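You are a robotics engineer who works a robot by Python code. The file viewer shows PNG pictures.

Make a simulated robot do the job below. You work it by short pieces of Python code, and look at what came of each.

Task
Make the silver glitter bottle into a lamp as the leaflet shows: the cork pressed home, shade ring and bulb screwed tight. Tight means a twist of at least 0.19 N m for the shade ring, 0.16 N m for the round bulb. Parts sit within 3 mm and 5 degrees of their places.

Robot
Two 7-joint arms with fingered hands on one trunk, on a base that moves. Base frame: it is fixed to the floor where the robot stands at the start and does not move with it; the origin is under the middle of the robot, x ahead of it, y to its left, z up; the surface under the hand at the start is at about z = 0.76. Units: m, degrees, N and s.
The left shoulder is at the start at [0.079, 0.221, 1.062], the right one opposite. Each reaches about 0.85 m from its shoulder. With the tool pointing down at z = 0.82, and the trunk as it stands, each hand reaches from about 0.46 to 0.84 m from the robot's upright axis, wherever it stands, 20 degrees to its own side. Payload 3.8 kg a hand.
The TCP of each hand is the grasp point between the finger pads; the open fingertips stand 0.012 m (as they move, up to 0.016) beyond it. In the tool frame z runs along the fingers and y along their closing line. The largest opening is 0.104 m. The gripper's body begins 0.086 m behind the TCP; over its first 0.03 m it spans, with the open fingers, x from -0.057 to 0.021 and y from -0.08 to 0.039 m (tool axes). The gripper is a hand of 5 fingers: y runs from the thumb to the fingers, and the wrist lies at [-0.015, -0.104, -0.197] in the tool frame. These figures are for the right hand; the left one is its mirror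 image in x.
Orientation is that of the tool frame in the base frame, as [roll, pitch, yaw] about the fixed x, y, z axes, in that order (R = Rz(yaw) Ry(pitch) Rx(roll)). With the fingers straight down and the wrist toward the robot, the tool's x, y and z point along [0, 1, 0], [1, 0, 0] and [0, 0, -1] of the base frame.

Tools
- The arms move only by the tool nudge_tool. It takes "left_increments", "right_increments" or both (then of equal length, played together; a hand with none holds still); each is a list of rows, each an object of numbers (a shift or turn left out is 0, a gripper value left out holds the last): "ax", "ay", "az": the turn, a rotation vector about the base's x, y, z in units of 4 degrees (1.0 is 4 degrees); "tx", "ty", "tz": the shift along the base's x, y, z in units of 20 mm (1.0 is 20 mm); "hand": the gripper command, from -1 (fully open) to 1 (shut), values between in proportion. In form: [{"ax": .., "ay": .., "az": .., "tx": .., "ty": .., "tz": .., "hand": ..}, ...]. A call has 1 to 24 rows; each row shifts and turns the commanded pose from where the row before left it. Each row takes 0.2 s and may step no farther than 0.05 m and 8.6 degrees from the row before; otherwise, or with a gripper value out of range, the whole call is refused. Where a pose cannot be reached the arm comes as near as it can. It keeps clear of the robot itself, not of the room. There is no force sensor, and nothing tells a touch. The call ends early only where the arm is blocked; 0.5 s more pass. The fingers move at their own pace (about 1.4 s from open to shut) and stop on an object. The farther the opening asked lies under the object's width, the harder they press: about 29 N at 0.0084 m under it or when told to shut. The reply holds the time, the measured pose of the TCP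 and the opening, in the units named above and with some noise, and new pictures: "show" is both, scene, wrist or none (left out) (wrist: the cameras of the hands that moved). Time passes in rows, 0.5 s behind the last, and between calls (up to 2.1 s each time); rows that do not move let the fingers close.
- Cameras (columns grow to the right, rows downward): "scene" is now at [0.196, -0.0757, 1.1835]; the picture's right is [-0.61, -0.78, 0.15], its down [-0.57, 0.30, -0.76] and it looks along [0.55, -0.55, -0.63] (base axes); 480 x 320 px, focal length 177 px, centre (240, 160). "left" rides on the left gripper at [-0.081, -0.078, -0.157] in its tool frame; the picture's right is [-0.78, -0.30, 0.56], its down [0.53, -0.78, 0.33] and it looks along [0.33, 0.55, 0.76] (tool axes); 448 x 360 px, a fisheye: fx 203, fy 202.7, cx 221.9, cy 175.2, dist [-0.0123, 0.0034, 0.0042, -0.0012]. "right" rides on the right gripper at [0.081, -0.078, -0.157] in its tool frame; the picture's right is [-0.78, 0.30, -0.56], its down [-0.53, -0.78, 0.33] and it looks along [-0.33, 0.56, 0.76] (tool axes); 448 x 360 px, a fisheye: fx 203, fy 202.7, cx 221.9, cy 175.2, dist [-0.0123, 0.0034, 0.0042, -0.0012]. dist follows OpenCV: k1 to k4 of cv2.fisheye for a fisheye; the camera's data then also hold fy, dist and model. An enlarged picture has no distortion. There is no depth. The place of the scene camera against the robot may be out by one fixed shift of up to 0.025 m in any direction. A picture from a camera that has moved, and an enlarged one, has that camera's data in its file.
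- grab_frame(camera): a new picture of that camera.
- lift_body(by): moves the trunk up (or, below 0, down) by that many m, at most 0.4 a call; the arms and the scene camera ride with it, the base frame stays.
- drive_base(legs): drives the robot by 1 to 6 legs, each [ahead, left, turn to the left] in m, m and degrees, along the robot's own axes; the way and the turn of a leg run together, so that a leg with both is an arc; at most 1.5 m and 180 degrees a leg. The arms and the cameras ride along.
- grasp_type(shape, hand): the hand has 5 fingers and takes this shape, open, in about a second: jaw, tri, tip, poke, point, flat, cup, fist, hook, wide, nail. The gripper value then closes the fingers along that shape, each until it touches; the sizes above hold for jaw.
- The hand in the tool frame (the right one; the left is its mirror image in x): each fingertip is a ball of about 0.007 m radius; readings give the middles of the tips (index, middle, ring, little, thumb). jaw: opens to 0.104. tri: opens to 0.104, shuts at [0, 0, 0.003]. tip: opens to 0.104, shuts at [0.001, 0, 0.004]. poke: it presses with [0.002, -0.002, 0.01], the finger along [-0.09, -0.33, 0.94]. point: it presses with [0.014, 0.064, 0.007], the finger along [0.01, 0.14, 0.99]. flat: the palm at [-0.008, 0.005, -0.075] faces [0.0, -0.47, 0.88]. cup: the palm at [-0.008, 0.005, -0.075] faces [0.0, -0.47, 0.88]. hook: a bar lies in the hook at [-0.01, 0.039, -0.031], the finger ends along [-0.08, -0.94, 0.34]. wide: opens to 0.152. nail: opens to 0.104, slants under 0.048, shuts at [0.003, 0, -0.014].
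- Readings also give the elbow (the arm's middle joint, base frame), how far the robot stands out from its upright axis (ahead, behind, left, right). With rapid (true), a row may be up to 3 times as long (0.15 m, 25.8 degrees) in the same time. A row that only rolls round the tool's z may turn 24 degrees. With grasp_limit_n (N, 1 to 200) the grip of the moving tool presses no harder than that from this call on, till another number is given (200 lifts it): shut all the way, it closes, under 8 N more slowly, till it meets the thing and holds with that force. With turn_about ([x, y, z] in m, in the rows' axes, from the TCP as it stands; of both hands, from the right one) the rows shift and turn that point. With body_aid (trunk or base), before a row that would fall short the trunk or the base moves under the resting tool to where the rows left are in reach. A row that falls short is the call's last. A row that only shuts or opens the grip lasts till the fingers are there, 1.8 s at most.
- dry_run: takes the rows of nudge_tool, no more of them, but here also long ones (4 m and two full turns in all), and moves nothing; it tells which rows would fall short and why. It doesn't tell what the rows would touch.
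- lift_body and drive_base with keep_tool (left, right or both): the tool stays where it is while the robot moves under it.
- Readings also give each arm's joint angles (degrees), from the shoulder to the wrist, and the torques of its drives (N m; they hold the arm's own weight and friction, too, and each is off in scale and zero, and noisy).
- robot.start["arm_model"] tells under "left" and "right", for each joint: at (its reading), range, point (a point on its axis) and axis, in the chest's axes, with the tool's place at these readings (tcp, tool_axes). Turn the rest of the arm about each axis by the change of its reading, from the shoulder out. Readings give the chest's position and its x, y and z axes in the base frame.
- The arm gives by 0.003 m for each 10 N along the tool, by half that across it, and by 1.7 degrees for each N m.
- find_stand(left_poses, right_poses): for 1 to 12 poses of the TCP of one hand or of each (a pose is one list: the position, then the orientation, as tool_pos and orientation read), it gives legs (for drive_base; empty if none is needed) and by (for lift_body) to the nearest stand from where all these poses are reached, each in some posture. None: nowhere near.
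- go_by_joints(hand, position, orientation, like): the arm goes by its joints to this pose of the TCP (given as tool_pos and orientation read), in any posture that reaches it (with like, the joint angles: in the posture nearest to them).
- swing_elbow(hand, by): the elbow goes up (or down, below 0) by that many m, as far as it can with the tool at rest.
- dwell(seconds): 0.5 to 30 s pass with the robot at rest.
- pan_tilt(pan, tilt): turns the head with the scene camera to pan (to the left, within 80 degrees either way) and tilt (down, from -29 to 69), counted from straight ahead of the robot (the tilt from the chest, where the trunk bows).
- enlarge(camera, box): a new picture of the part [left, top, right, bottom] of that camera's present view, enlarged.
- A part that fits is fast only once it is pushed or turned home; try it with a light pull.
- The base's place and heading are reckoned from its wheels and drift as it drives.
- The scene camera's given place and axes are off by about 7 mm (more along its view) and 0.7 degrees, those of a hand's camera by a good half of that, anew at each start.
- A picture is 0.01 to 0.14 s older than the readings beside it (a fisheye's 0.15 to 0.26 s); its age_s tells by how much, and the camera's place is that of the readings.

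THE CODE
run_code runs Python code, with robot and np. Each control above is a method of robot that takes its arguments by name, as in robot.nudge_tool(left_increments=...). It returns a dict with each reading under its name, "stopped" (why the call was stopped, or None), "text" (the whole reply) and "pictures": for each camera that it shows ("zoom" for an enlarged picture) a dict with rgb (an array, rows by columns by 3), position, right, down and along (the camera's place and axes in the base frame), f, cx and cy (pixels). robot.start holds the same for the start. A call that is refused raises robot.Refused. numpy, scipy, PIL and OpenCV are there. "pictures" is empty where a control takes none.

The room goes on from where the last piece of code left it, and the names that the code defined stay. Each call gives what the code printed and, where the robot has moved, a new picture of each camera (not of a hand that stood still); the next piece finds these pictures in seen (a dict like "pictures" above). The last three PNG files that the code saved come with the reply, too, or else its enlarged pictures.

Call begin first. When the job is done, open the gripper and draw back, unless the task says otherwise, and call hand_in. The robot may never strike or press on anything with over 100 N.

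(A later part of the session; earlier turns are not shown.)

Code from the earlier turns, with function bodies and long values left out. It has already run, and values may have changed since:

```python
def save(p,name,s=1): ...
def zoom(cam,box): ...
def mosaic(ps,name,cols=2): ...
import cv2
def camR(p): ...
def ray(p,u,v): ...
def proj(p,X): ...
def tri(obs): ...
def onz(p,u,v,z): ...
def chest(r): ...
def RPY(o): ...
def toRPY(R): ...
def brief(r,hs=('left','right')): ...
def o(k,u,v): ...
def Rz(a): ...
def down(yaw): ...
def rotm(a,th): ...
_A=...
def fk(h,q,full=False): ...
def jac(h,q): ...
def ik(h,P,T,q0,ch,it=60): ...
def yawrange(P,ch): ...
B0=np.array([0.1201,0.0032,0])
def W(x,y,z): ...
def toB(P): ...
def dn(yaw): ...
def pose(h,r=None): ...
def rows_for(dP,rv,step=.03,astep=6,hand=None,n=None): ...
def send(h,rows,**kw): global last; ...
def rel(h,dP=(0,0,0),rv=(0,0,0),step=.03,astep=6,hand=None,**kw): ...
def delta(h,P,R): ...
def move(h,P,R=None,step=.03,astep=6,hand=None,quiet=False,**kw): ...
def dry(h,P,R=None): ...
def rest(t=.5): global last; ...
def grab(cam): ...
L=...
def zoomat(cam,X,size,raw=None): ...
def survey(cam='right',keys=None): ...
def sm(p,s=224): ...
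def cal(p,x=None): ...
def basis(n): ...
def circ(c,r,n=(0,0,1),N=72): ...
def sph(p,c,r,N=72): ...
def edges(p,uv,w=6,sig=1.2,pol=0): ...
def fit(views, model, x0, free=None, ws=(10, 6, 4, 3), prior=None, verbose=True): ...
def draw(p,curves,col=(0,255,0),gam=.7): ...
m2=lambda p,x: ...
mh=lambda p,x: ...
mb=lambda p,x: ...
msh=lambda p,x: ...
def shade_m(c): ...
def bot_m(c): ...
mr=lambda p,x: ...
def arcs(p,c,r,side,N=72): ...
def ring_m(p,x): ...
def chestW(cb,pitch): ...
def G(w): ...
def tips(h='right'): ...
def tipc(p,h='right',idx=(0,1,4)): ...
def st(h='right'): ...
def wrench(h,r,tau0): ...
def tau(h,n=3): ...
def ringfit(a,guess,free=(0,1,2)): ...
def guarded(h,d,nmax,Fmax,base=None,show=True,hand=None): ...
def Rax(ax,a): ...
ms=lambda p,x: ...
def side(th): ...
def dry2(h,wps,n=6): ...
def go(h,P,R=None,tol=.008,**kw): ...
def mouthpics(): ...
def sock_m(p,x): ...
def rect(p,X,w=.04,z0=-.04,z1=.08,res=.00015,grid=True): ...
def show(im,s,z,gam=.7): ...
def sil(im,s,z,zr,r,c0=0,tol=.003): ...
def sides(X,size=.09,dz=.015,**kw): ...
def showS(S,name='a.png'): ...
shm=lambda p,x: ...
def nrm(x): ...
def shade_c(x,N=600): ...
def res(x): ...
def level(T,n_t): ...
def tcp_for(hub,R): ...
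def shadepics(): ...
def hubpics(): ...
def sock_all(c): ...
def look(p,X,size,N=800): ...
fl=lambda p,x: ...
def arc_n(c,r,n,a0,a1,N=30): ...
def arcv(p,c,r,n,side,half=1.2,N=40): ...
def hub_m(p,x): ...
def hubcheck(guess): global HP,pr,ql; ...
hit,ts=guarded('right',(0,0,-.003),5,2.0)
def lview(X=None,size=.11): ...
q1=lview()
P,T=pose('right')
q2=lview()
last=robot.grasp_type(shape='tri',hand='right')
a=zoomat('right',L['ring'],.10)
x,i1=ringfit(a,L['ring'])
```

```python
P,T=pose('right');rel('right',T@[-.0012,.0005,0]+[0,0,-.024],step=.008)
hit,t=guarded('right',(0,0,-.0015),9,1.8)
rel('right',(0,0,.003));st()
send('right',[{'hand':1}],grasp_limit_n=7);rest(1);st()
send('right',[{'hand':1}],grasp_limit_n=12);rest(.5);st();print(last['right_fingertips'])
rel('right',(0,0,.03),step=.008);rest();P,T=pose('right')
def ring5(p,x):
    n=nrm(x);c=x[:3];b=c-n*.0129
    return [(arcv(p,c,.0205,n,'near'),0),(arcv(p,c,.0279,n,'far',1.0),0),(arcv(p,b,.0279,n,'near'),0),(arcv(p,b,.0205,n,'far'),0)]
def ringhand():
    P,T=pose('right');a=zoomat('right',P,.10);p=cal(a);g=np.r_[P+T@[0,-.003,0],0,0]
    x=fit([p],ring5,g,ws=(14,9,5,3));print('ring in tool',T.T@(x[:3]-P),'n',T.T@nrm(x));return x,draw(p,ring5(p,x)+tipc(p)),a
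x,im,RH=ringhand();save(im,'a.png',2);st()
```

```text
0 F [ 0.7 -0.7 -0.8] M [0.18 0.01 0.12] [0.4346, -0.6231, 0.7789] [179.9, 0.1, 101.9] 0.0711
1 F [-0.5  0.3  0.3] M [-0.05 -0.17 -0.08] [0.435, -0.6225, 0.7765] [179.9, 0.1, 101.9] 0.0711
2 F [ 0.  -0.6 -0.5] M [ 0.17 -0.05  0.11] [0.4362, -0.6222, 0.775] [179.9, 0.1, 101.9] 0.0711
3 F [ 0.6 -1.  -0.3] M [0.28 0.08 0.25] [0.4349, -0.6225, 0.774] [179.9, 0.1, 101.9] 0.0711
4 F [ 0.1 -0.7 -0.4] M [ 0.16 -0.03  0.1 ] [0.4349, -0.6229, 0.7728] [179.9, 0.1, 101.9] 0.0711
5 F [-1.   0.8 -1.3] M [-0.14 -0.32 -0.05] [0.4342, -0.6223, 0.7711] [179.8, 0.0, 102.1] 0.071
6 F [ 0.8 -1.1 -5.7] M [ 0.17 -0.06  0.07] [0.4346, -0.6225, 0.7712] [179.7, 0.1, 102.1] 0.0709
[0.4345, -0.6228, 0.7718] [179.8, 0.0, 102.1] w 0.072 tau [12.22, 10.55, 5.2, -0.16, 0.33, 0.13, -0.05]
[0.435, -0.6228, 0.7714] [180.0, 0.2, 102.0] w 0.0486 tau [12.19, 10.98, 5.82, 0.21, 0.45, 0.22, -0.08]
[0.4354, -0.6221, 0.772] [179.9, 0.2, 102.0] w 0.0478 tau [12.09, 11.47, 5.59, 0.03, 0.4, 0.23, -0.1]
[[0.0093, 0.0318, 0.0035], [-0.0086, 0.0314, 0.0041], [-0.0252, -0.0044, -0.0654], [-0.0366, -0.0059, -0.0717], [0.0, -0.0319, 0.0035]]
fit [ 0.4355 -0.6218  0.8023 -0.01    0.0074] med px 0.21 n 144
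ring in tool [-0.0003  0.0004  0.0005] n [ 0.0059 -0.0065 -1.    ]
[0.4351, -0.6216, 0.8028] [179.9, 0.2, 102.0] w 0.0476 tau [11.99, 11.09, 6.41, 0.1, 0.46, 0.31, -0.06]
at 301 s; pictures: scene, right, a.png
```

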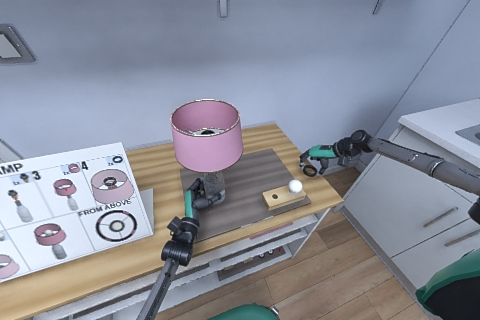

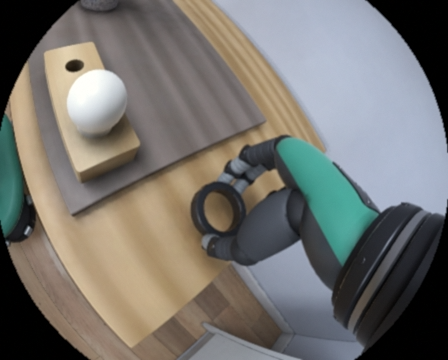

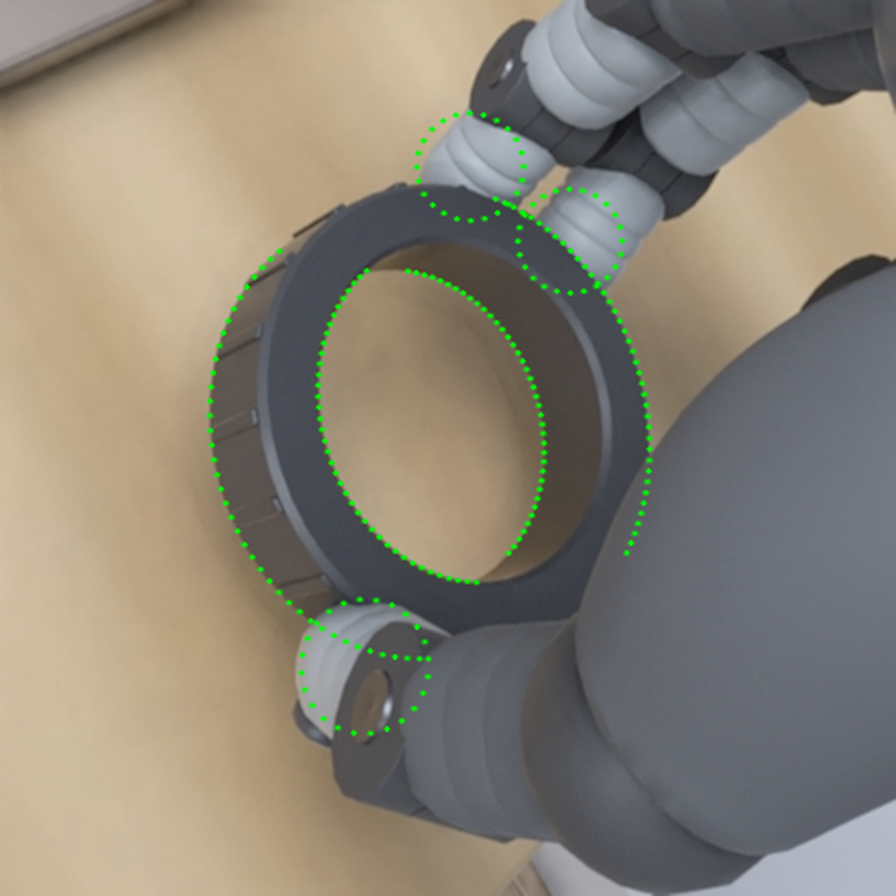

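```python
go('right',W(.50,-.46,.98),dn(40),step=.025)
go('right',W(.48,-.36,1.16),dn(60),step=.025)
go('right',np.r_[L['top'][:2],1.16],dn(80),step=.02);rest()
Pz=np.r_[L['top'][:2],1.06]
for y0,y1 in[(120,-60),(110,-40),(135,-75)]:
    d,rv=delta('right',Pz,dn(y0));rows=rows_for(d,rv,n=4)+rows_for([0,0,0],[0,0,y1-y0],n=10)+rows_for([0,0,0],[0,0,y0-y1],n=10)
    print(y0,y1,robot.dry_run(right_increments=rows)['text'][:250])
a=zoomat('right',L['top']-[0,0,.012],.10);p=cal(a)
x=fit([p],lambda p,x:[(circ(x[:3],.0143),0)],L['top'],free=[0,1],ws=(14,9,5,3))
save(draw(p,sock_all(x)),'a.png',1.5)
```

```text
right err mm [ 1.6394 -0.0075  0.6   ] deg [-0.0563 -0.1297  0.0999] q [49.7, 78.0, -46.4, 80.5, 108.1, -62.0, -47.8] chest [0.1108, 0.0061, 1.2319]
right err mm [-0.1732  1.2931 -0.3   ] deg [0.0837 0.2073 0.2998] q [71.3, 69.0, -39.7, 87.0, 106.1, -91.4, -41.0] chest [0.1108, 0.0053, 1.2337]
right err mm [-2.3395  0.1214 -1.1   ] deg [ 0.088  -0.0474 -0.2   ] q [81.5, 36.3, -51.1, 87.0, 97.9, -89.6, -31.0] chest [0.1109, 0.0053, 1.2333]
120 -60 every row is in reach
right fingertips at the last pose, as now bent (base frame): [[0.552, -0.22, 1.056], [0.57, -0.217, 1.056], [0.593, -0.248, 1.126], [0.605, -0.248, 1.131], [0.573, -0.28, 1.057]]
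110 -40 every row is in reach
right fingertips at the last pose, as now bent (base frame): [[0.558, -0.218, 1.056], [0.576, -0.218, 1.056], [0.593, -0.253, 1.126], [0.605, -0.254, 1.131], [0.568, -0.28, 1.057]]
135 -75 every row is in reach
right fingertips at the last pose, as now bent (base frame): [[0.545, -0.225, 1.056], [0.562, -0.218, 1.056], [0.592, -0.242, 1.126], [0.604, -0.238, 1.131], [0.581, -0.277, 1.057]]
fit [ 0.5679 -0.2484  1.0651] med px 0.51 n 72
at 309 s; pictures: scene, right, a.png
```

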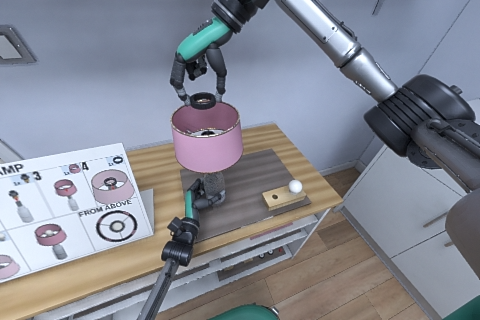

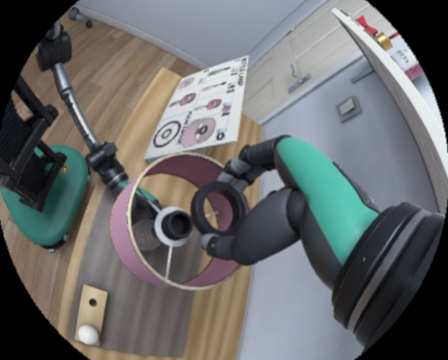

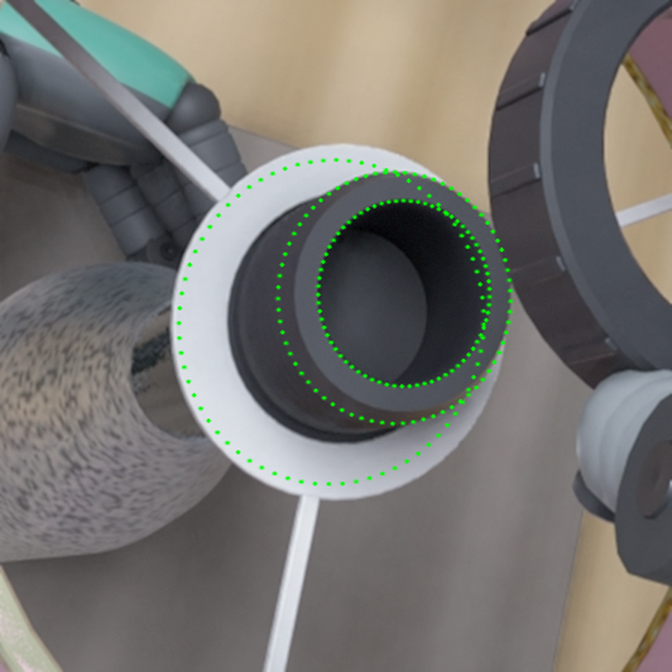

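```python
L['top'][:2]=[.5679,-.2484];L['top'][2]=1.066
go('right',np.r_[L['top'][:2],1.15],dn(115))
go('right',np.r_[L['top'][:2],1.088],dn(115),step=.01);rest()
def ringalign():
    P,T=pose('right');a=zoomat('right',P-[0,0,.015],.10);p=cal(a);g=np.r_[P+T@[0,0,0],0,0]
    x=fit([p],ring5,g,ws=(10,7,5,3),prior=lambda x:x[3:]/.02);print('ring in tool',T.T@(x[:3]-P),'n',T.T@nrm(x))
    ql=look(cal(zoomat('left',L['top']-[0,0,.008],.085)),L['top']-[0,0,.005],.11)
    mosaic([cv2.resize(draw(p,ring5(p,x)+sock_all(L['top'])[:2]+[circ(L['top']-[0,0,.0235],.029)]),(800,800)),draw(ql,[])],'a.png');return x,p,ql
x,p,ql=ringalign();st()
```

```text
right err mm [0.2 1.3 0.6] deg [ 0.1108 -0.0878 -0.0001] q [84.1, 25.6, -51.4, 68.4, 105.5, -107.0, -66.0] chest [0.1112, 0.0056, 1.2333]
right err mm [ 1.  -0.6  0.1] deg [-0.1336  0.2866  0.0997] q [77.5, 28.4, -53.4, 72.9, 103.8, -101.3, -68.9] chest [0.1104, 0.0056, 1.2337]
fit [ 0.5678 -0.247   1.0891  0.0309  0.0067] med px 0.34 n 145
ring in tool [-0.0008  0.0008 -0.001 ] n [-0.0366  0.0049 -0.9993]
[0.5671, -0.2479, 1.088] [179.9, 0.3, -173.5] w 0.0474 tau [18.43, 1.01, 6.14, 1.3, 0.7, 0.19, -0.08]
at 313 s; pictures: scene, right, a.png
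```

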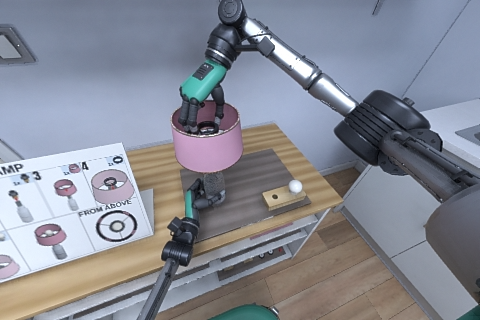

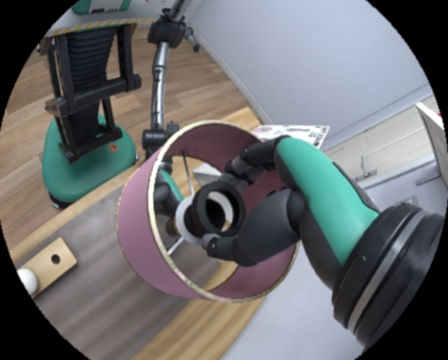

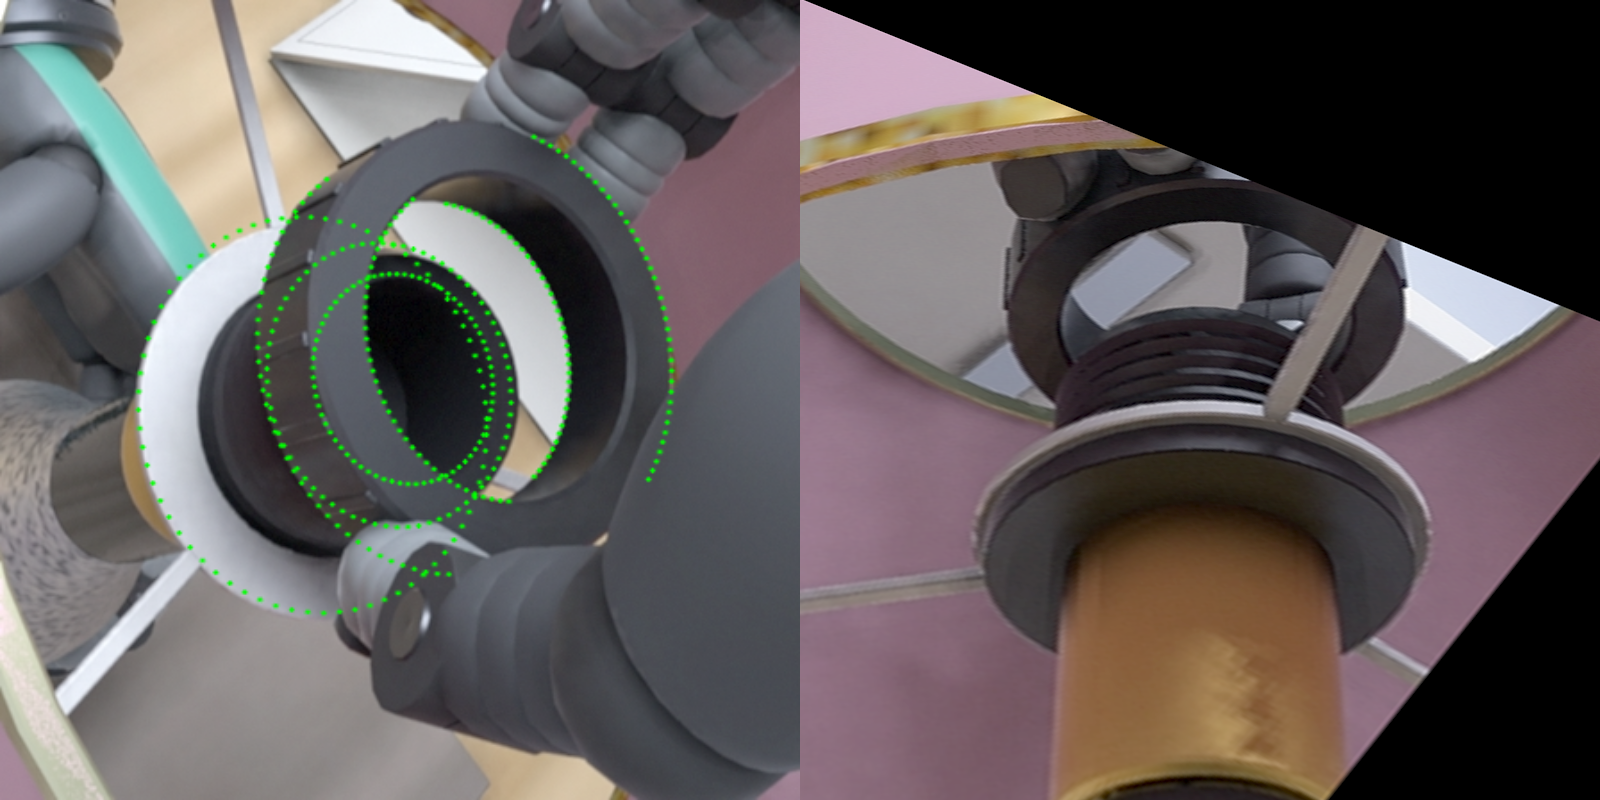

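```python
rel('right',(.0016,-.0016,0))
def yawnow(h='right'):
    P,T=pose(h);y=toB(B0+T[:,1]);return np.degrees(np.arctan2(y[1],y[0]))
FREE=[];pics=[]
def rec(): return dict(yaw=yawnow(),P=pose('right')[0],tau=np.array(last['right_joint torques']),q=np.array(last['right_joint angles']),tl=np.array(last['left_joint torques']),PL=pose('left'),w=last['right_width'],o=last['right_orientation'],r=last)
def lv(): return look(cal(zoomat('left',L['top']-[0,0,.008],.085)),L['top']-[0,0,.005],.09,N=520)
for i in range(12):
    if i: rel('right',rv=(0,0,-15),astep=5)
    FREE.append(rec());f=FREE[-1];print(round(f['yaw']),((f['P']-L['top'])*1000).round(1),f['o'],f['q'],f['tau'])
    if i in(0,3,6,8,11):rest();pics.append(draw(lv(),[]))
rel('right',rv=(0,0,165),astep=8);rest();pics.append(draw(lv(),[]));f=rec();print(round(f['yaw']),((f['P']-L['top'])*1000).round(1),f['o'],f['q'],f['tau'])
mosaic(pics,'a.png',3)
```

```text
115 [ 1.1 -1.3 22.3] [179.8, 0.3, -173.5] [  77.8   28.1  -53.4   72.   103.8 -101.6  -69.3] [18.29  1.35  6.08  1.11  0.59  0.22 -0.14]
100 [ 1.1 -0.5 22.2] [179.9, 0.1, 171.6] [ 75.7  33.3 -53.3  80.2 101.6 -92.8 -55. ] [17.8   2.06  6.74  1.28  0.6   0.37 -0.12]
85 [ 1.7 -0.7 21.6] [179.7, 0.1, 156.6] [ 73.2  38.  -52.4  88.8  96.8 -85.  -39.5] [17.46  1.53  6.55  0.77  0.44  0.42 -0.07]
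70 [ 2.2 -0.5 21.4] [179.8, 0.0, 141.4] [ 71.8  41.8 -52.6  96.5  89.8 -78.9 -22.3] [15.8   2.53  7.05  0.77  0.23  0.71 -0.1 ]
55 [-0.4  0.6 21.1] [179.9, -0.2, 126.6] [ 72.5  45.2 -55.  103.4  81.8 -75.   -3.5] [15.43  2.52  7.26  0.56  0.05  0.72 -0.14]
40 [ 0.8 -0.3 22.1] [179.7, 0.0, 111.5] [ 72.8  46.2 -56.3 108.7  71.5 -75.7  15.9] [15.76  1.9   7.18  0.14 -0.22  0.58 -0.09]
25 [ 1.5 -1.5 23.7] [179.9, 0.0, 96.7] [ 73.9  44.9 -57.9 111.8  62.  -80.8  34. ] [15.58  1.89  7.08 -0.23 -0.45  0.52 -0.06]
10 [ 1.6 -1.5 23.2] [179.7, 0.0, 81.5] [ 74.8  42.2 -59.7 113.6  53.5 -88.5  50.8] [14.65  1.23  6.72  0.28 -0.62  0.34 -0.03]
-5 [ 1.7 -0.3 22.5] [179.8, 0.2, 66.5] [ 77.5  38.3 -62.8 113.   48.3 -97.9  66.2] [16.17  1.16  6.79 -0.36 -0.63  0.15 -0.13]
-20 [ 1.4  0.  22.7] [-180.0, 0.0, 51.5] [  78.3   33.3  -63.9  110.3   44.4 -107.9   79.4] [16.3   1.25  6.58 -0.24 -0.75  0.02 -0.06]
-35 [ 1.3 -0.5 22.4] [179.8, -0.1, 36.7] [  87.8   31.   -74.6  105.9   50.6 -111.7   96.9] [16.28  0.73  7.22 -0.93 -0.68 -0.2  -0.11]
-50 [ 1.8 -0.7 22.8] [179.5, 0.0, 21.5] [  96.4   26.9  -84.5   99.7   59.5 -114.5  113.5] [17.33  0.56  7.26 -1.59 -0.64 -0.45 -0.14]
115 [ 2.1 -1.2 23.1] [179.7, 0.0, -173.3] [ 89.5  32.7 -73.5  71.3 118.5 -92.8 -73.1] [18.33  1.6   6.77 -0.28  0.71  0.15 -0.08]
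at 332 s; pictures: scene, a.png
```

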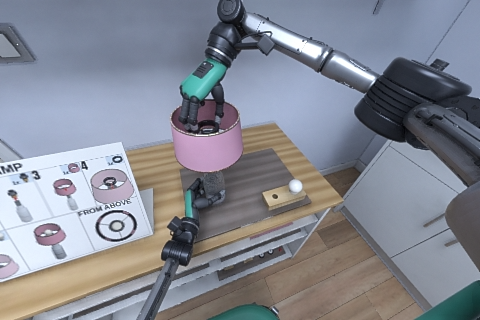

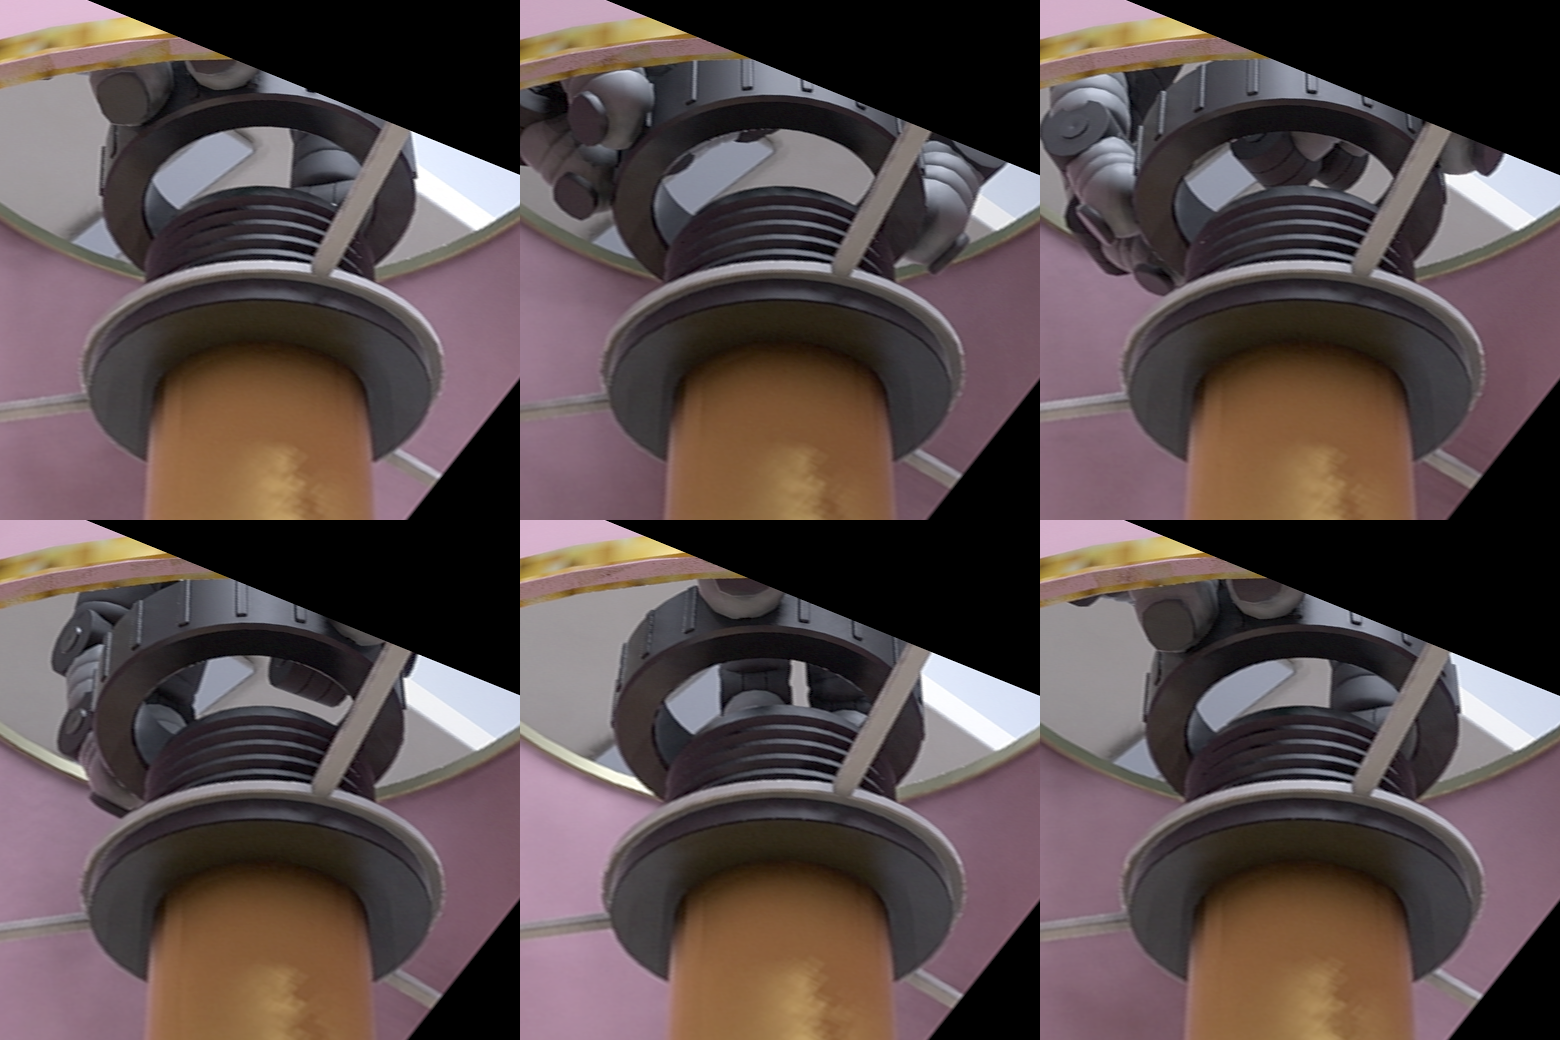

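```python
rel('right',(-.0008,-.0004,-.005))
hit,tr=guarded('right',(0,0,-.0015),14,3.0)
rest();x,p,ql=ringalign();st()
```

```text
0 F [ 0.5  0.2 -0.1] M [-0.05  0.02  0.04] [0.569, -0.2499, 1.0812] [179.7, 0.0, -173.3] 0.0466
1 F [-1.1  0.4 -0.2] M [-0.08 -0.27 -0.15] [0.5681, -0.249, 1.0799] [179.7, 0.0, -173.3] 0.0466
2 F [-0.7  0.2 -0.4] M [ 0.01 -0.19 -0.09] [0.5686, -0.2496, 1.0782] [179.7, 0.0, -173.3] 0.0464
3 F [ 0.2  0.4 -1.4] M [-0.06  0.    0.05] [0.569, -0.2501, 1.0785] [179.6, -0.1, -173.3] 0.0464
4 F [ 0.8  0.6 -4.2] M [-0.18  0.02  0.08] [0.5691, -0.2501, 1.078] [179.6, 0.0, -173.3] 0.0466
fit [ 0.569  -0.2502  1.0778  0.0046 -0.0372] med px 0.41 n 144
ring in tool [-0.0003 -0.0001  0.0005] n [-0.0003 -0.0288 -0.9996]
[0.5687, -0.2501, 1.0783] [179.5, 0.0, -173.3] w 0.0464 tau [16.3, 1.23, 5.41, -0.37, 0.22, 0.05, -0.14]
at 336 s; pictures: scene, right, a.png
```

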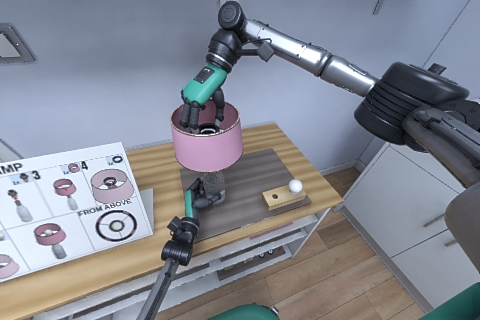

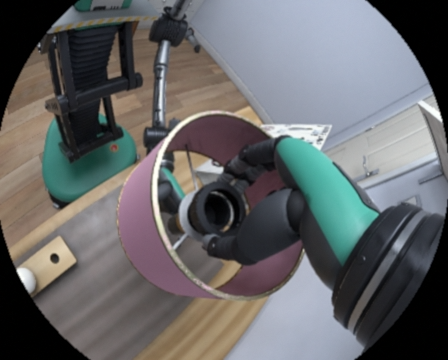

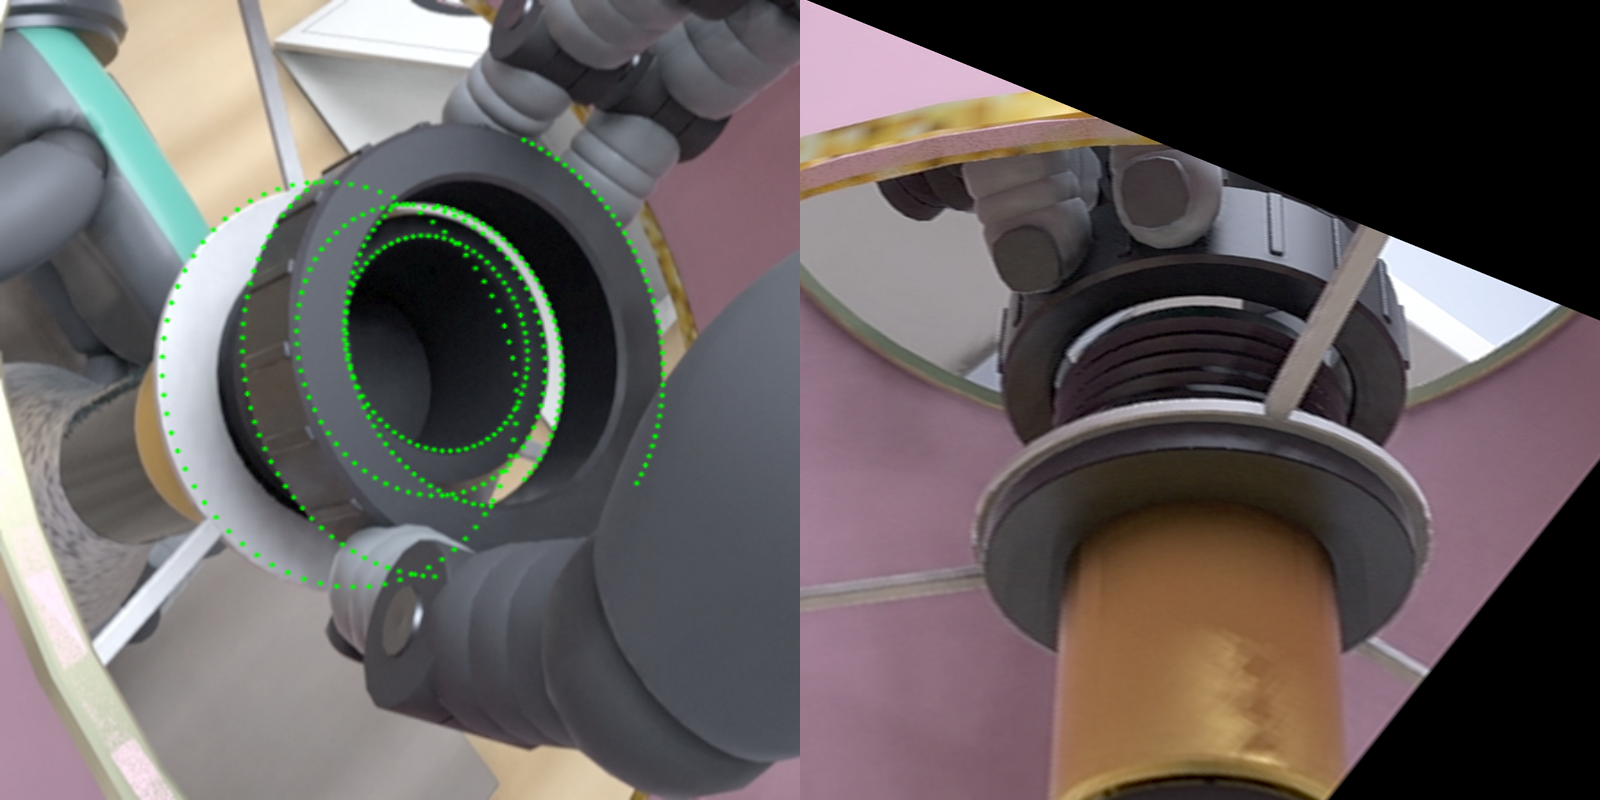

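```python
rel('right',(0,0,.004));rel('right',(-.0008,.0013,0))
hit,_=guarded('right',(0,0,-.001),10,3.0,base=tr)
rest();x,p,ql=ringalign();st()
```

```text
0 F [ 0.2  0.2 -0.1] M [-0.03 -0.05  0.01] [0.568, -0.2485, 1.0791] [179.7, -0.1, -173.2] 0.0462
1 F [-0.4  1.2 -0.1] M [-0.22 -0.12 -0.09] [0.568, -0.247, 1.0788] [179.7, -0.1, -173.2] 0.0462
2 F [-1.1  0.1 -0.1] M [-0.02 -0.19 -0.08] [0.5693, -0.249, 1.077] [179.7, -0.1, -173.2] 0.0462
3 F [-0.6  0.4 -0.3] M [-0.07 -0.17 -0.05] [0.5683, -0.2494, 1.075] [179.7, -0.1, -173.2] 0.0462
4 F [0.5 0.3 0.2] M [-0.11  0.1   0.13] [0.5678, -0.2481, 1.0747] [179.7, -0.1, -173.2] 0.0462
5 F [ 0.   0.2 -0.1] M [-0.05 -0.02  0.01] [0.5686, -0.2484, 1.0727] [179.7, -0.1, -173.2] 0.0462
6 F [-1.6  0.3 -0.1] M [-0.05 -0.3  -0.18] [0.5677, -0.2486, 1.0727] [179.7, -0.1, -173.2] 0.0462
7 F [-0.2  0.6 -0.1] M [-0.15 -0.02  0.03] [0.5684, -0.2476, 1.0706] [179.7, -0.1, -173.2] 0.0462
8 F [ 1.   0.3 -0.4] M [-0.08  0.12  0.11] [0.5685, -0.2476, 1.0705] [179.7, -0.1, -173.2] 0.0462
9 F [-1.6  0.  -0.7] M [ 0.05 -0.28 -0.11] [0.5668, -0.2473, 1.0688] [179.7, -0.1, -173.2] 0.0462
fit [ 0.5677 -0.2462  1.0693  0.0006 -0.0152] med px 0.35 n 135
ring in tool [-0.001   0.0011 -0.0005] n [ 0.0029 -0.0099 -0.9999]
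[0.5668, -0.2474, 1.0688] [179.7, -0.1, -173.2] w 0.0462 tau [18.18, 1.59, 6.9, -0.08, 0.74, 0.05, -0.09]
at 343 s; pictures: scene, right, a.png
```

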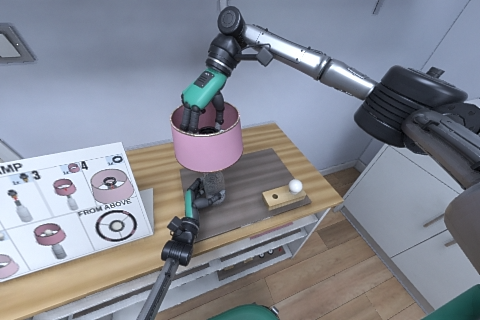

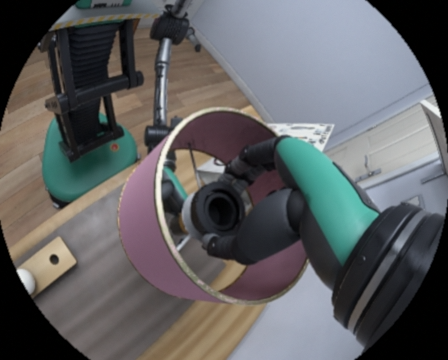

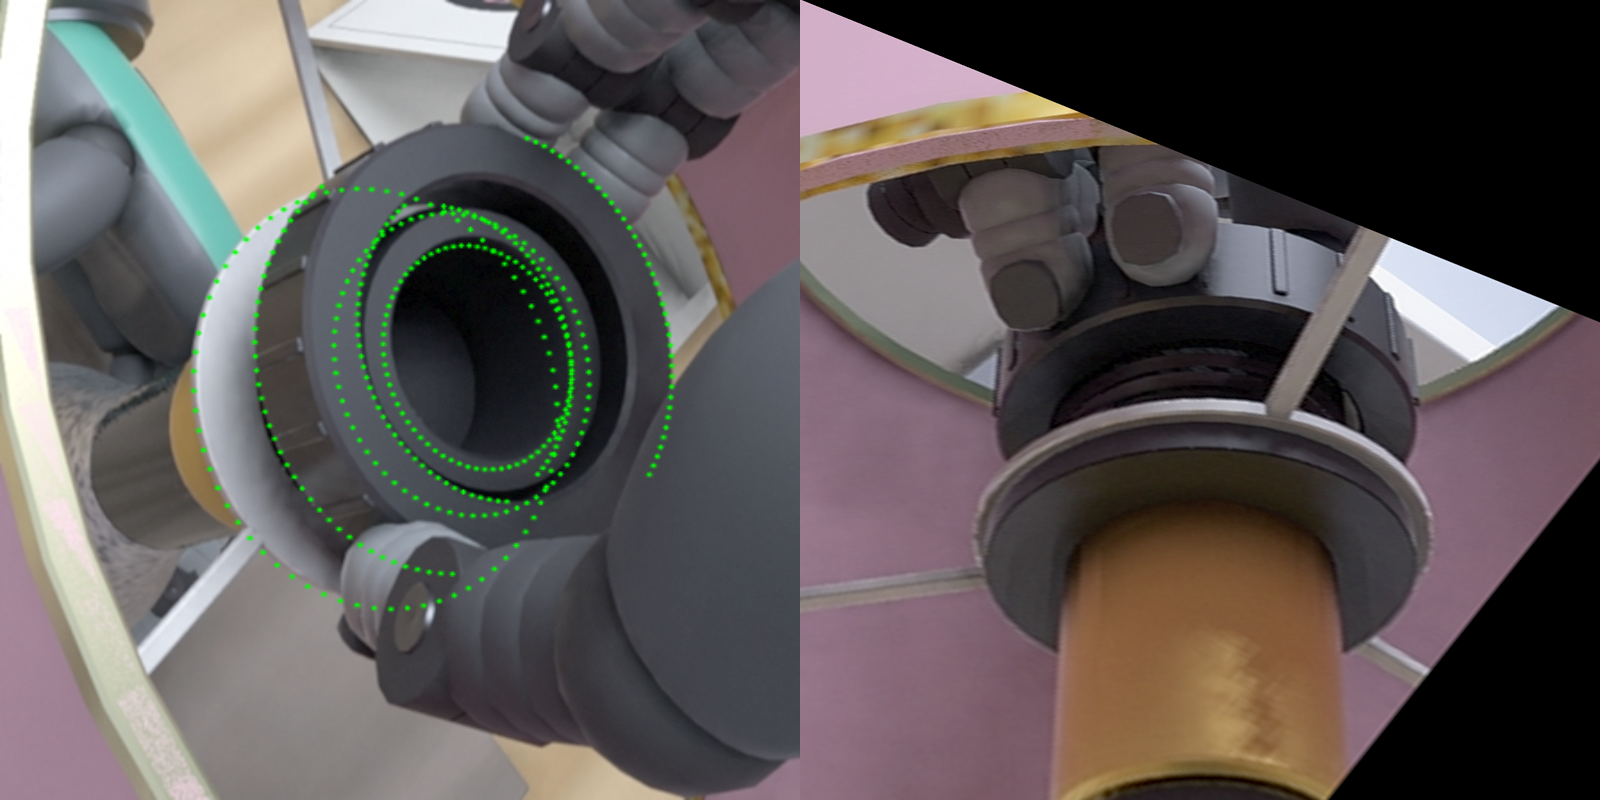

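```python
rel('right',(.0003,-.0004,0))
hit,_=guarded('right',(0,0,-.001),16,3.0,base=tr)
rest();x,p,ql=ringalign();st()
```

```text
0 F [ 0.7  0.2 -0.4] M [-0.06  0.09  0.1 ] [0.5692, -0.249, 1.0697] [179.7, -0.1, -173.2] 0.0462
1 F [ 0.4  0.3 -0.5] M [-0.09  0.04  0.07] [0.5694, -0.2493, 1.0693] [179.7, -0.1, -173.2] 0.0462
2 F [ 0.4  0.3 -0.2] M [-0.13  0.02  0.04] [0.5677, -0.2485, 1.0682] [179.7, -0.1, -173.2] 0.0462
3 F [-0.8 -0.  -0.3] M [-0.06 -0.24 -0.09] [0.5677, -0.2489, 1.0654] [179.7, -0.1, -173.2] 0.0462
4 F [ 0.6 -0.4 -0.4] M [-0.1   0.04  0.05] [0.5678, -0.2488, 1.0653] [179.7, -0.1, -173.2] 0.0462
5 F [-2.3  0.  -0.8] M [-0.11 -0.33 -0.18] [0.5669, -0.2475, 1.0631] [179.7, -0.1, -173.2] 0.0461
6 F [-0.1 -0.  -2.9] M [-0.12 -0.04  0.07] [0.567, -0.2476, 1.063] [179.5, -0.1, -173.3] 0.0461
7 F [ 0.3  0.2 -4.7] M [-0.13  0.03  0.08] [0.567, -0.2475, 1.0627] [179.5, 0.0, -173.3] 0.0461
fit [ 0.5669 -0.2475  1.0646 -0.0068 -0.0021] med px 0.24 n 123
ring in tool [ 0.0001  0.0001 -0.0018] n [ 0.0071  0.0074 -0.9999]
[0.567, -0.2475, 1.0628] [179.5, 0.0, -173.3] w 0.0461 tau [16.17, 1.25, 5.36, -0.36, 0.21, -0.01, -0.13]
at 347 s; pictures: scene, right, a.png
```

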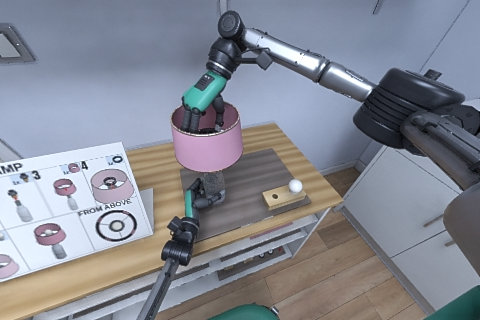

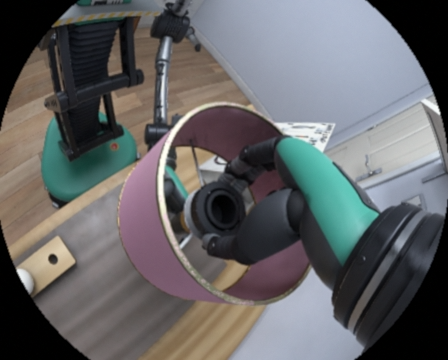

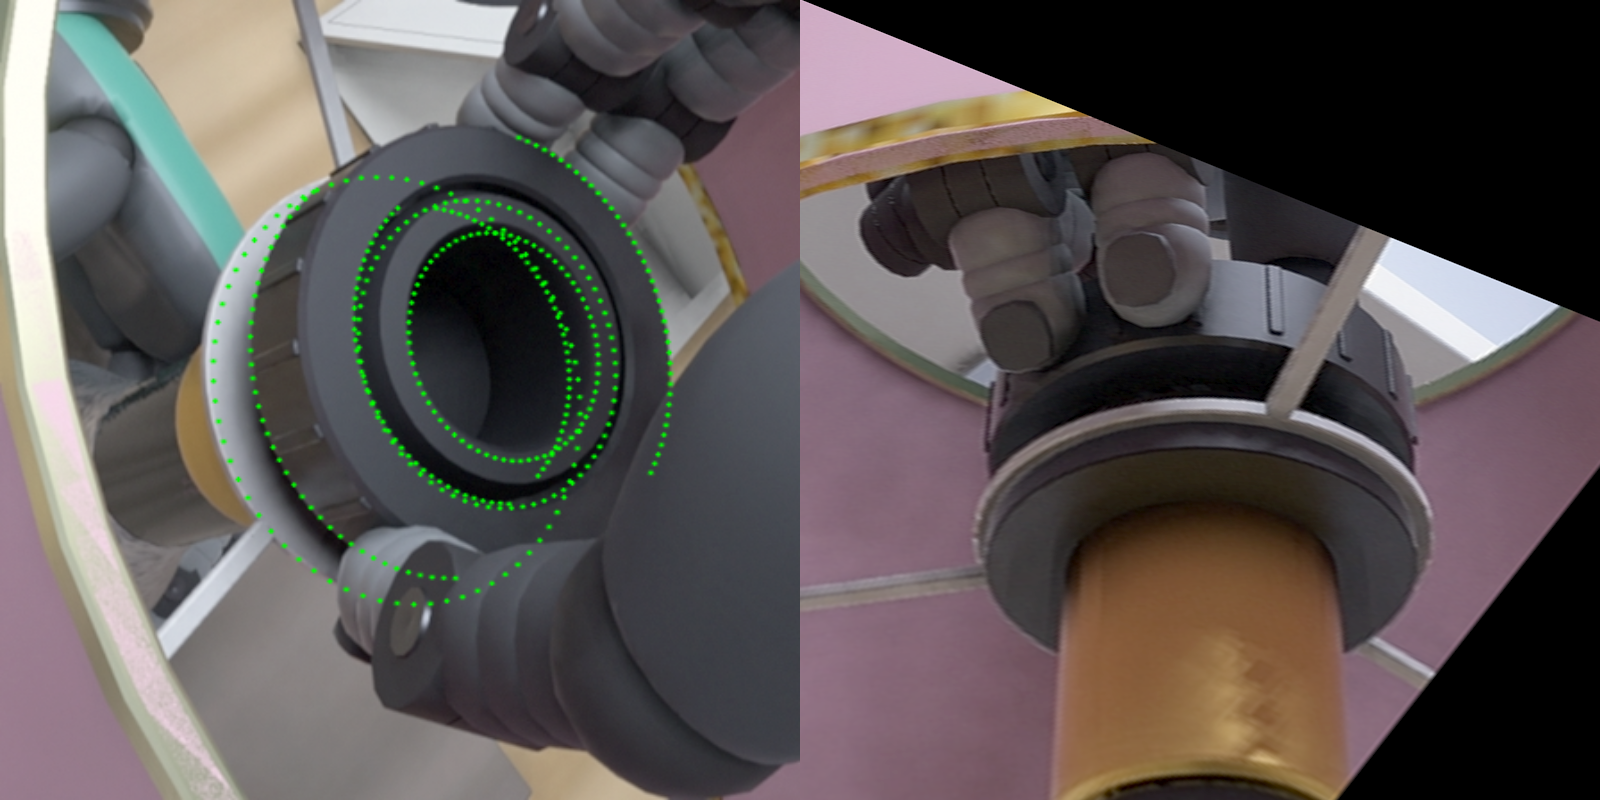

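```python
def gfeat(h,q,C):
    m=_A[h];R=np.eye(3);Rs=[];axs=[]
    for i in range(7):
        axs.append(R@m['ax'][i]);R=R@rotm(m['ax'][i],np.radians(q[i]-m['at'][i]));Rs.append(R)
    g=C.T@[0,0,1.];A=np.zeros((7,28))
    for j in range(7):
        v=np.cross(g,axs[j])
        for k in range(j,7): A[j,3*k:3*k+3]=v@Rs[k]
        A[j,21+j]=1
    return A
GD=[(f['q'],chest(f['r'])[1],f['tau'],1.) for f in FREE]+[(np.array(last['right_joint angles']),chest(last)[1],tr,1.4)]
SG=np.array([.45,.35,.25,.2,.045,.045,.035])
def gfit():
    global GP
    A=np.vstack([gfeat('right',q,C)/SG[:,None]*w for q,C,t,w in GD]);b=np.concatenate([t/SG*w for q,C,t,w in GD])
    pr=np.r_[[1/10.]*12,[1/1.]*9,1/.5,1/.5,1/.3,1/.3,1/.1,1/.1,1/.1]
    GP=np.linalg.lstsq(np.vstack([A,np.diag(pr)]),np.r_[b,np.zeros(28)],rcond=None)[0]
    print('grav resid',((A@GP-b).reshape(-1,7).std(0)*SG).round(3))
gfit()
def ext(r=None,tau_=None):
    r=r or last;q=r['right_joint angles'];P,T,J=jac('right',q);C=chest(r)[1]
    d=(np.array(r['right_joint torques']) if tau_ is None else tau_)-gfeat('right',q,C)@GP
    A=np.vstack([J.T/SG[:,None],np.diag([1/10,1/10,1/20,1/.15,1/.15,1/1.])])
    w=np.linalg.lstsq(A,np.r_[d/SG,np.zeros(6)],rcond=None)[0];return C@w[:3],C@w[3:],d
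CY=115.
def line():
    F,M,d=ext();P=pose('right')[0]
    print('yaw %.1f lag %.2f'%(yawnow(),yawnow()-CY),'P',((P-L['top'])*1000).round(1),'F',F.round(1),'M',M.round(2),'d7 %.2f'%d[6],'w',last['right_width'],'L',((pose('left')[0]-PL0)*1000).round(1));return F,M,d
PL0=pose('left')[0];CY=yawnow();line()
def turn(a,dz=0,astep=5):
    global CY
    rel('right',(0,0,dz),rv=(0,0,a),astep=astep);CY+=a
for i in range(11):
    turn(-15,-.00008);F,M,d=line()
    if M[2]<-.3 or np.linalg.norm(F)>10:break
rest();x,p,ql=ringalign()
```

```text
grav resid [0.378 0.289 0.192 0.211 0.036 0.044 0.035]
yaw 115.1 lag 0.00 P [-0.9  0.9 -3.2] F [-0.2 -0.3 -4.5] M [ 0.01 -0.01 -0.01] d7 -0.03 w 0.0461 L [0. 0. 0.]
yaw 100.0 lag -0.10 P [-1.3  0.8 -3.2] F [-0.7 -0.1 -3.2] M [ 0.02 -0.14 -0.18] d7 0.05 w 0.0459 L [0.1 0.  0. ]
yaw 85.0 lag -0.10 P [ 1.8 -1.6 -1.2] F [-0.5 -0.2 -3.1] M [-0.03 -0.14 -0.17] d7 0.03 w 0.0458 L [-0.1  0.1  0. ]
yaw 70.2 lag 0.10 P [ 1.8 -1.7 -1.4] F [-0.4 -0.1 -3.2] M [ 0.04 -0.13 -0.1 ] d7 0.01 w 0.0456 L [ 0.   0.1 -0.1]
yaw 55.2 lag 0.10 P [ 1.7 -1.3 -1.3] F [ 0.8  0.2 -1.3] M [0.17 0.1  0.11] d7 0.02 w 0.0459 L [-0.3  0.1 -0.2]
yaw 40.1 lag -0.00 P [ 1.8 -1.4 -1.5] F [ 0.3 -0.3 -2.4] M [ 0.08 -0.13 -0.08] d7 0.05 w 0.0459 L [-0.3  0.1 -0.2]
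yaw 25.2 lag 0.10 P [ 1.6 -1.3 -1.6] F [ 1.7 -0.  -3.7] M [ 0.06 -0.05 -0.01] d7 0.03 w 0.0461 L [-0.2  0.  -0.2]
yaw 10.3 lag 0.20 P [-0.8 -0.4 -3.4] F [ 0.7 -0.7 -2.7] M [ 0.1  -0.11 -0.01] d7 0.05 w 0.0461 L [-0.2  0.  -0.1]
yaw -5.1 lag -0.20 P [-1.3 -0.4 -3.5] F [ 1.7 -0.5 -3.2] M [ 0.03 -0.02  0.  ] d7 0.02 w 0.0461 L [-0.3 -0.1 -0.2]
yaw -20.1 lag -0.20 P [-0.2  0.7 -3.6] F [ 1.9 -0.9 -1.2] M [ 0.04  0.09 -0.08] d7 0.08 w 0.0453 L [-0.3 -0.3  0.1]
yaw -34.9 lag -0.00 P [-0.6 -0.8 -3.2] F [ 1.6 -1.1 -1.2] M [ 0.05  0.08 -0.09] d7 0.09 w 0.0464 L [-0.1 -0.3  0.1]
yaw -50.0 lag -0.10 P [ 0.8 -0.7 -4.3] F [ 2.  -1.4 -3.2] M [ 0.1   0.13 -0.13] d7 0.09 w 0.0462 L [ 0.5 -0.3 -0.4]
fit [ 0.57   -0.248   1.0624  0.015  -0.0047] med px 0.32 n 131
ring in tool [ 0.0019 -0.0001 -0.0015] n [ 0.0122  0.0134 -0.9998]
at 359 s; pictures: scene, right, a.png
```

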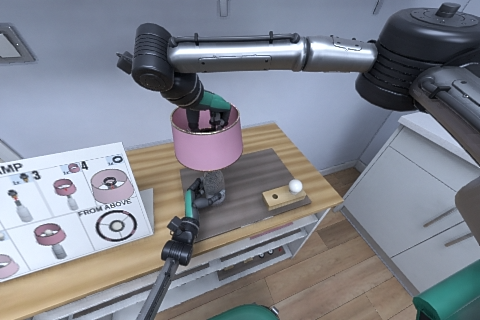

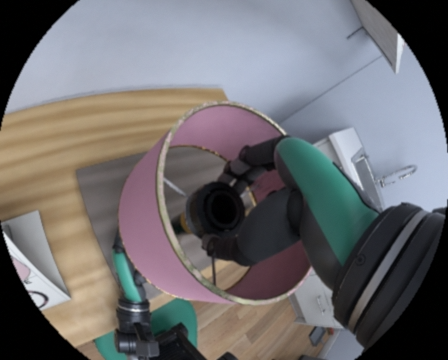

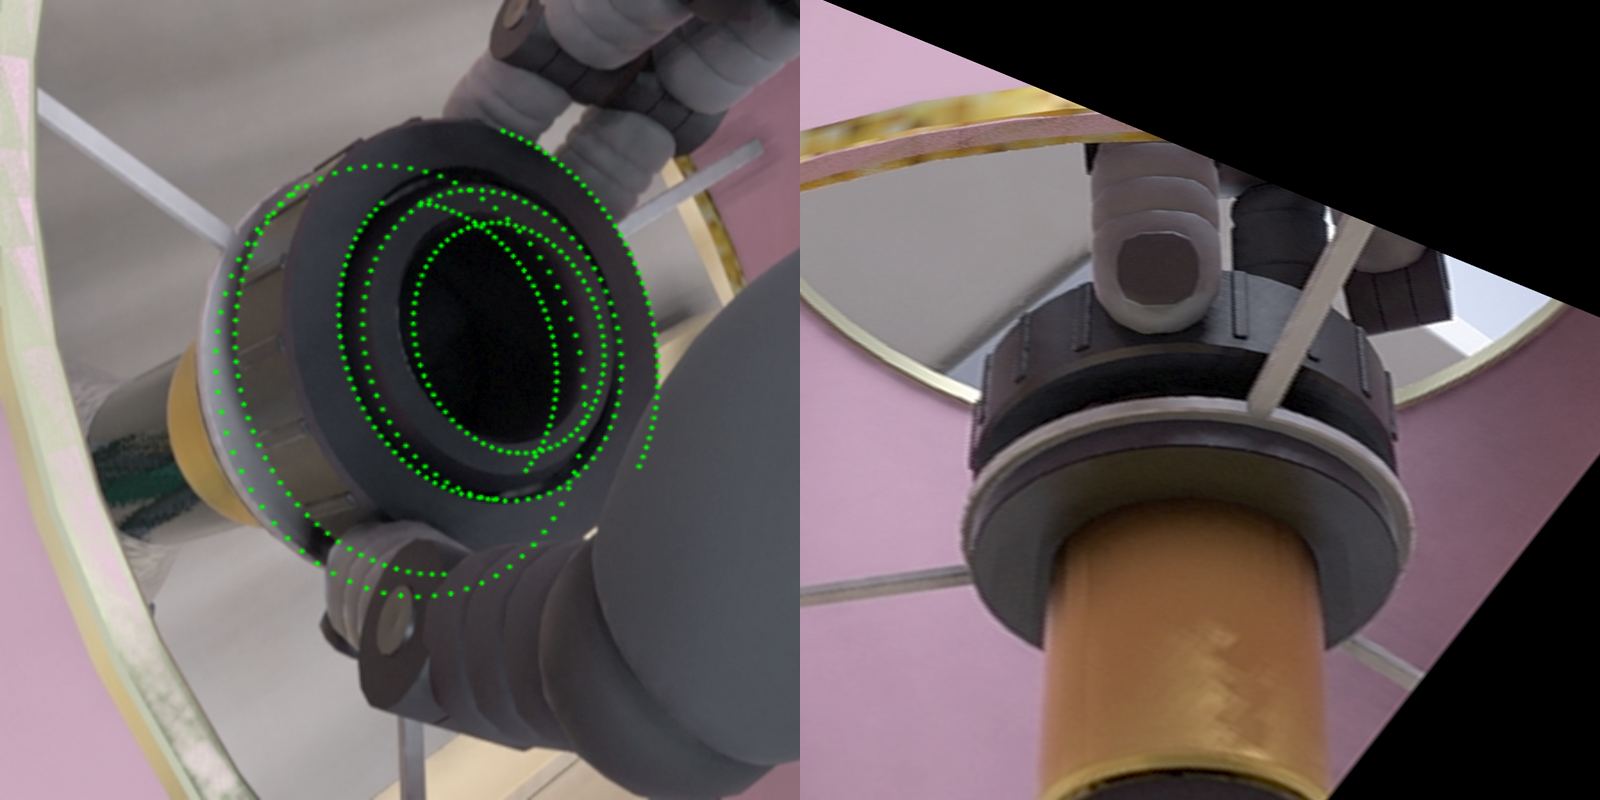

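```python
def logfree(): GD.append((np.array(last['right_joint angles']),chest(last)[1],np.array(last['right_joint torques']),1.))
def gap():
    rest();q=look(cal(zoomat('left',L['top']-[0,0,.015],.07)),L['top']-[0,0,.018],.08,N=520);return draw(q,[],gam=.55)
def back(a,op=.066,lift=.002):
    send('right',[{'hand':G(op)}]);rel('right',(0,0,lift));logfree()
    n=int(np.ceil(a/33))
    for i in range(n): turn(a/n,astep=8);logfree()
    gfit()
g0=gap();back(165,lift=.003);line();g1=gap();logfree()
x,p,ql=ringalign();st();mosaic([g0,g1],'b.png')
```

```text
grav resid [0.348 0.336 0.185 0.201 0.038 0.054 0.034]
yaw 115.1 lag 0.00 P [ 1.7 -1.  -1.6] F [-0.1 -0.1 -0. ] M [-0.01  0.06  0.02] d7 0.02 w 0.0686 L [0.1 1.  0. ]
fit [ 0.5672 -0.2499  1.0684  0.0124  0.0393] med px 0.56 n 119
ring in tool [ 0.0022 -0.0001 -0.0041] n [-0.0203  0.0428 -0.9989]
[0.5694, -0.2495, 1.0643] [179.7, 0.2, -173.4] w 0.0686 tau [18.52, 1.25, 6.9, -0.55, 0.71, 0.13, -0.05]
at 371 s; pictures: scene, right, a.png, b.png
```

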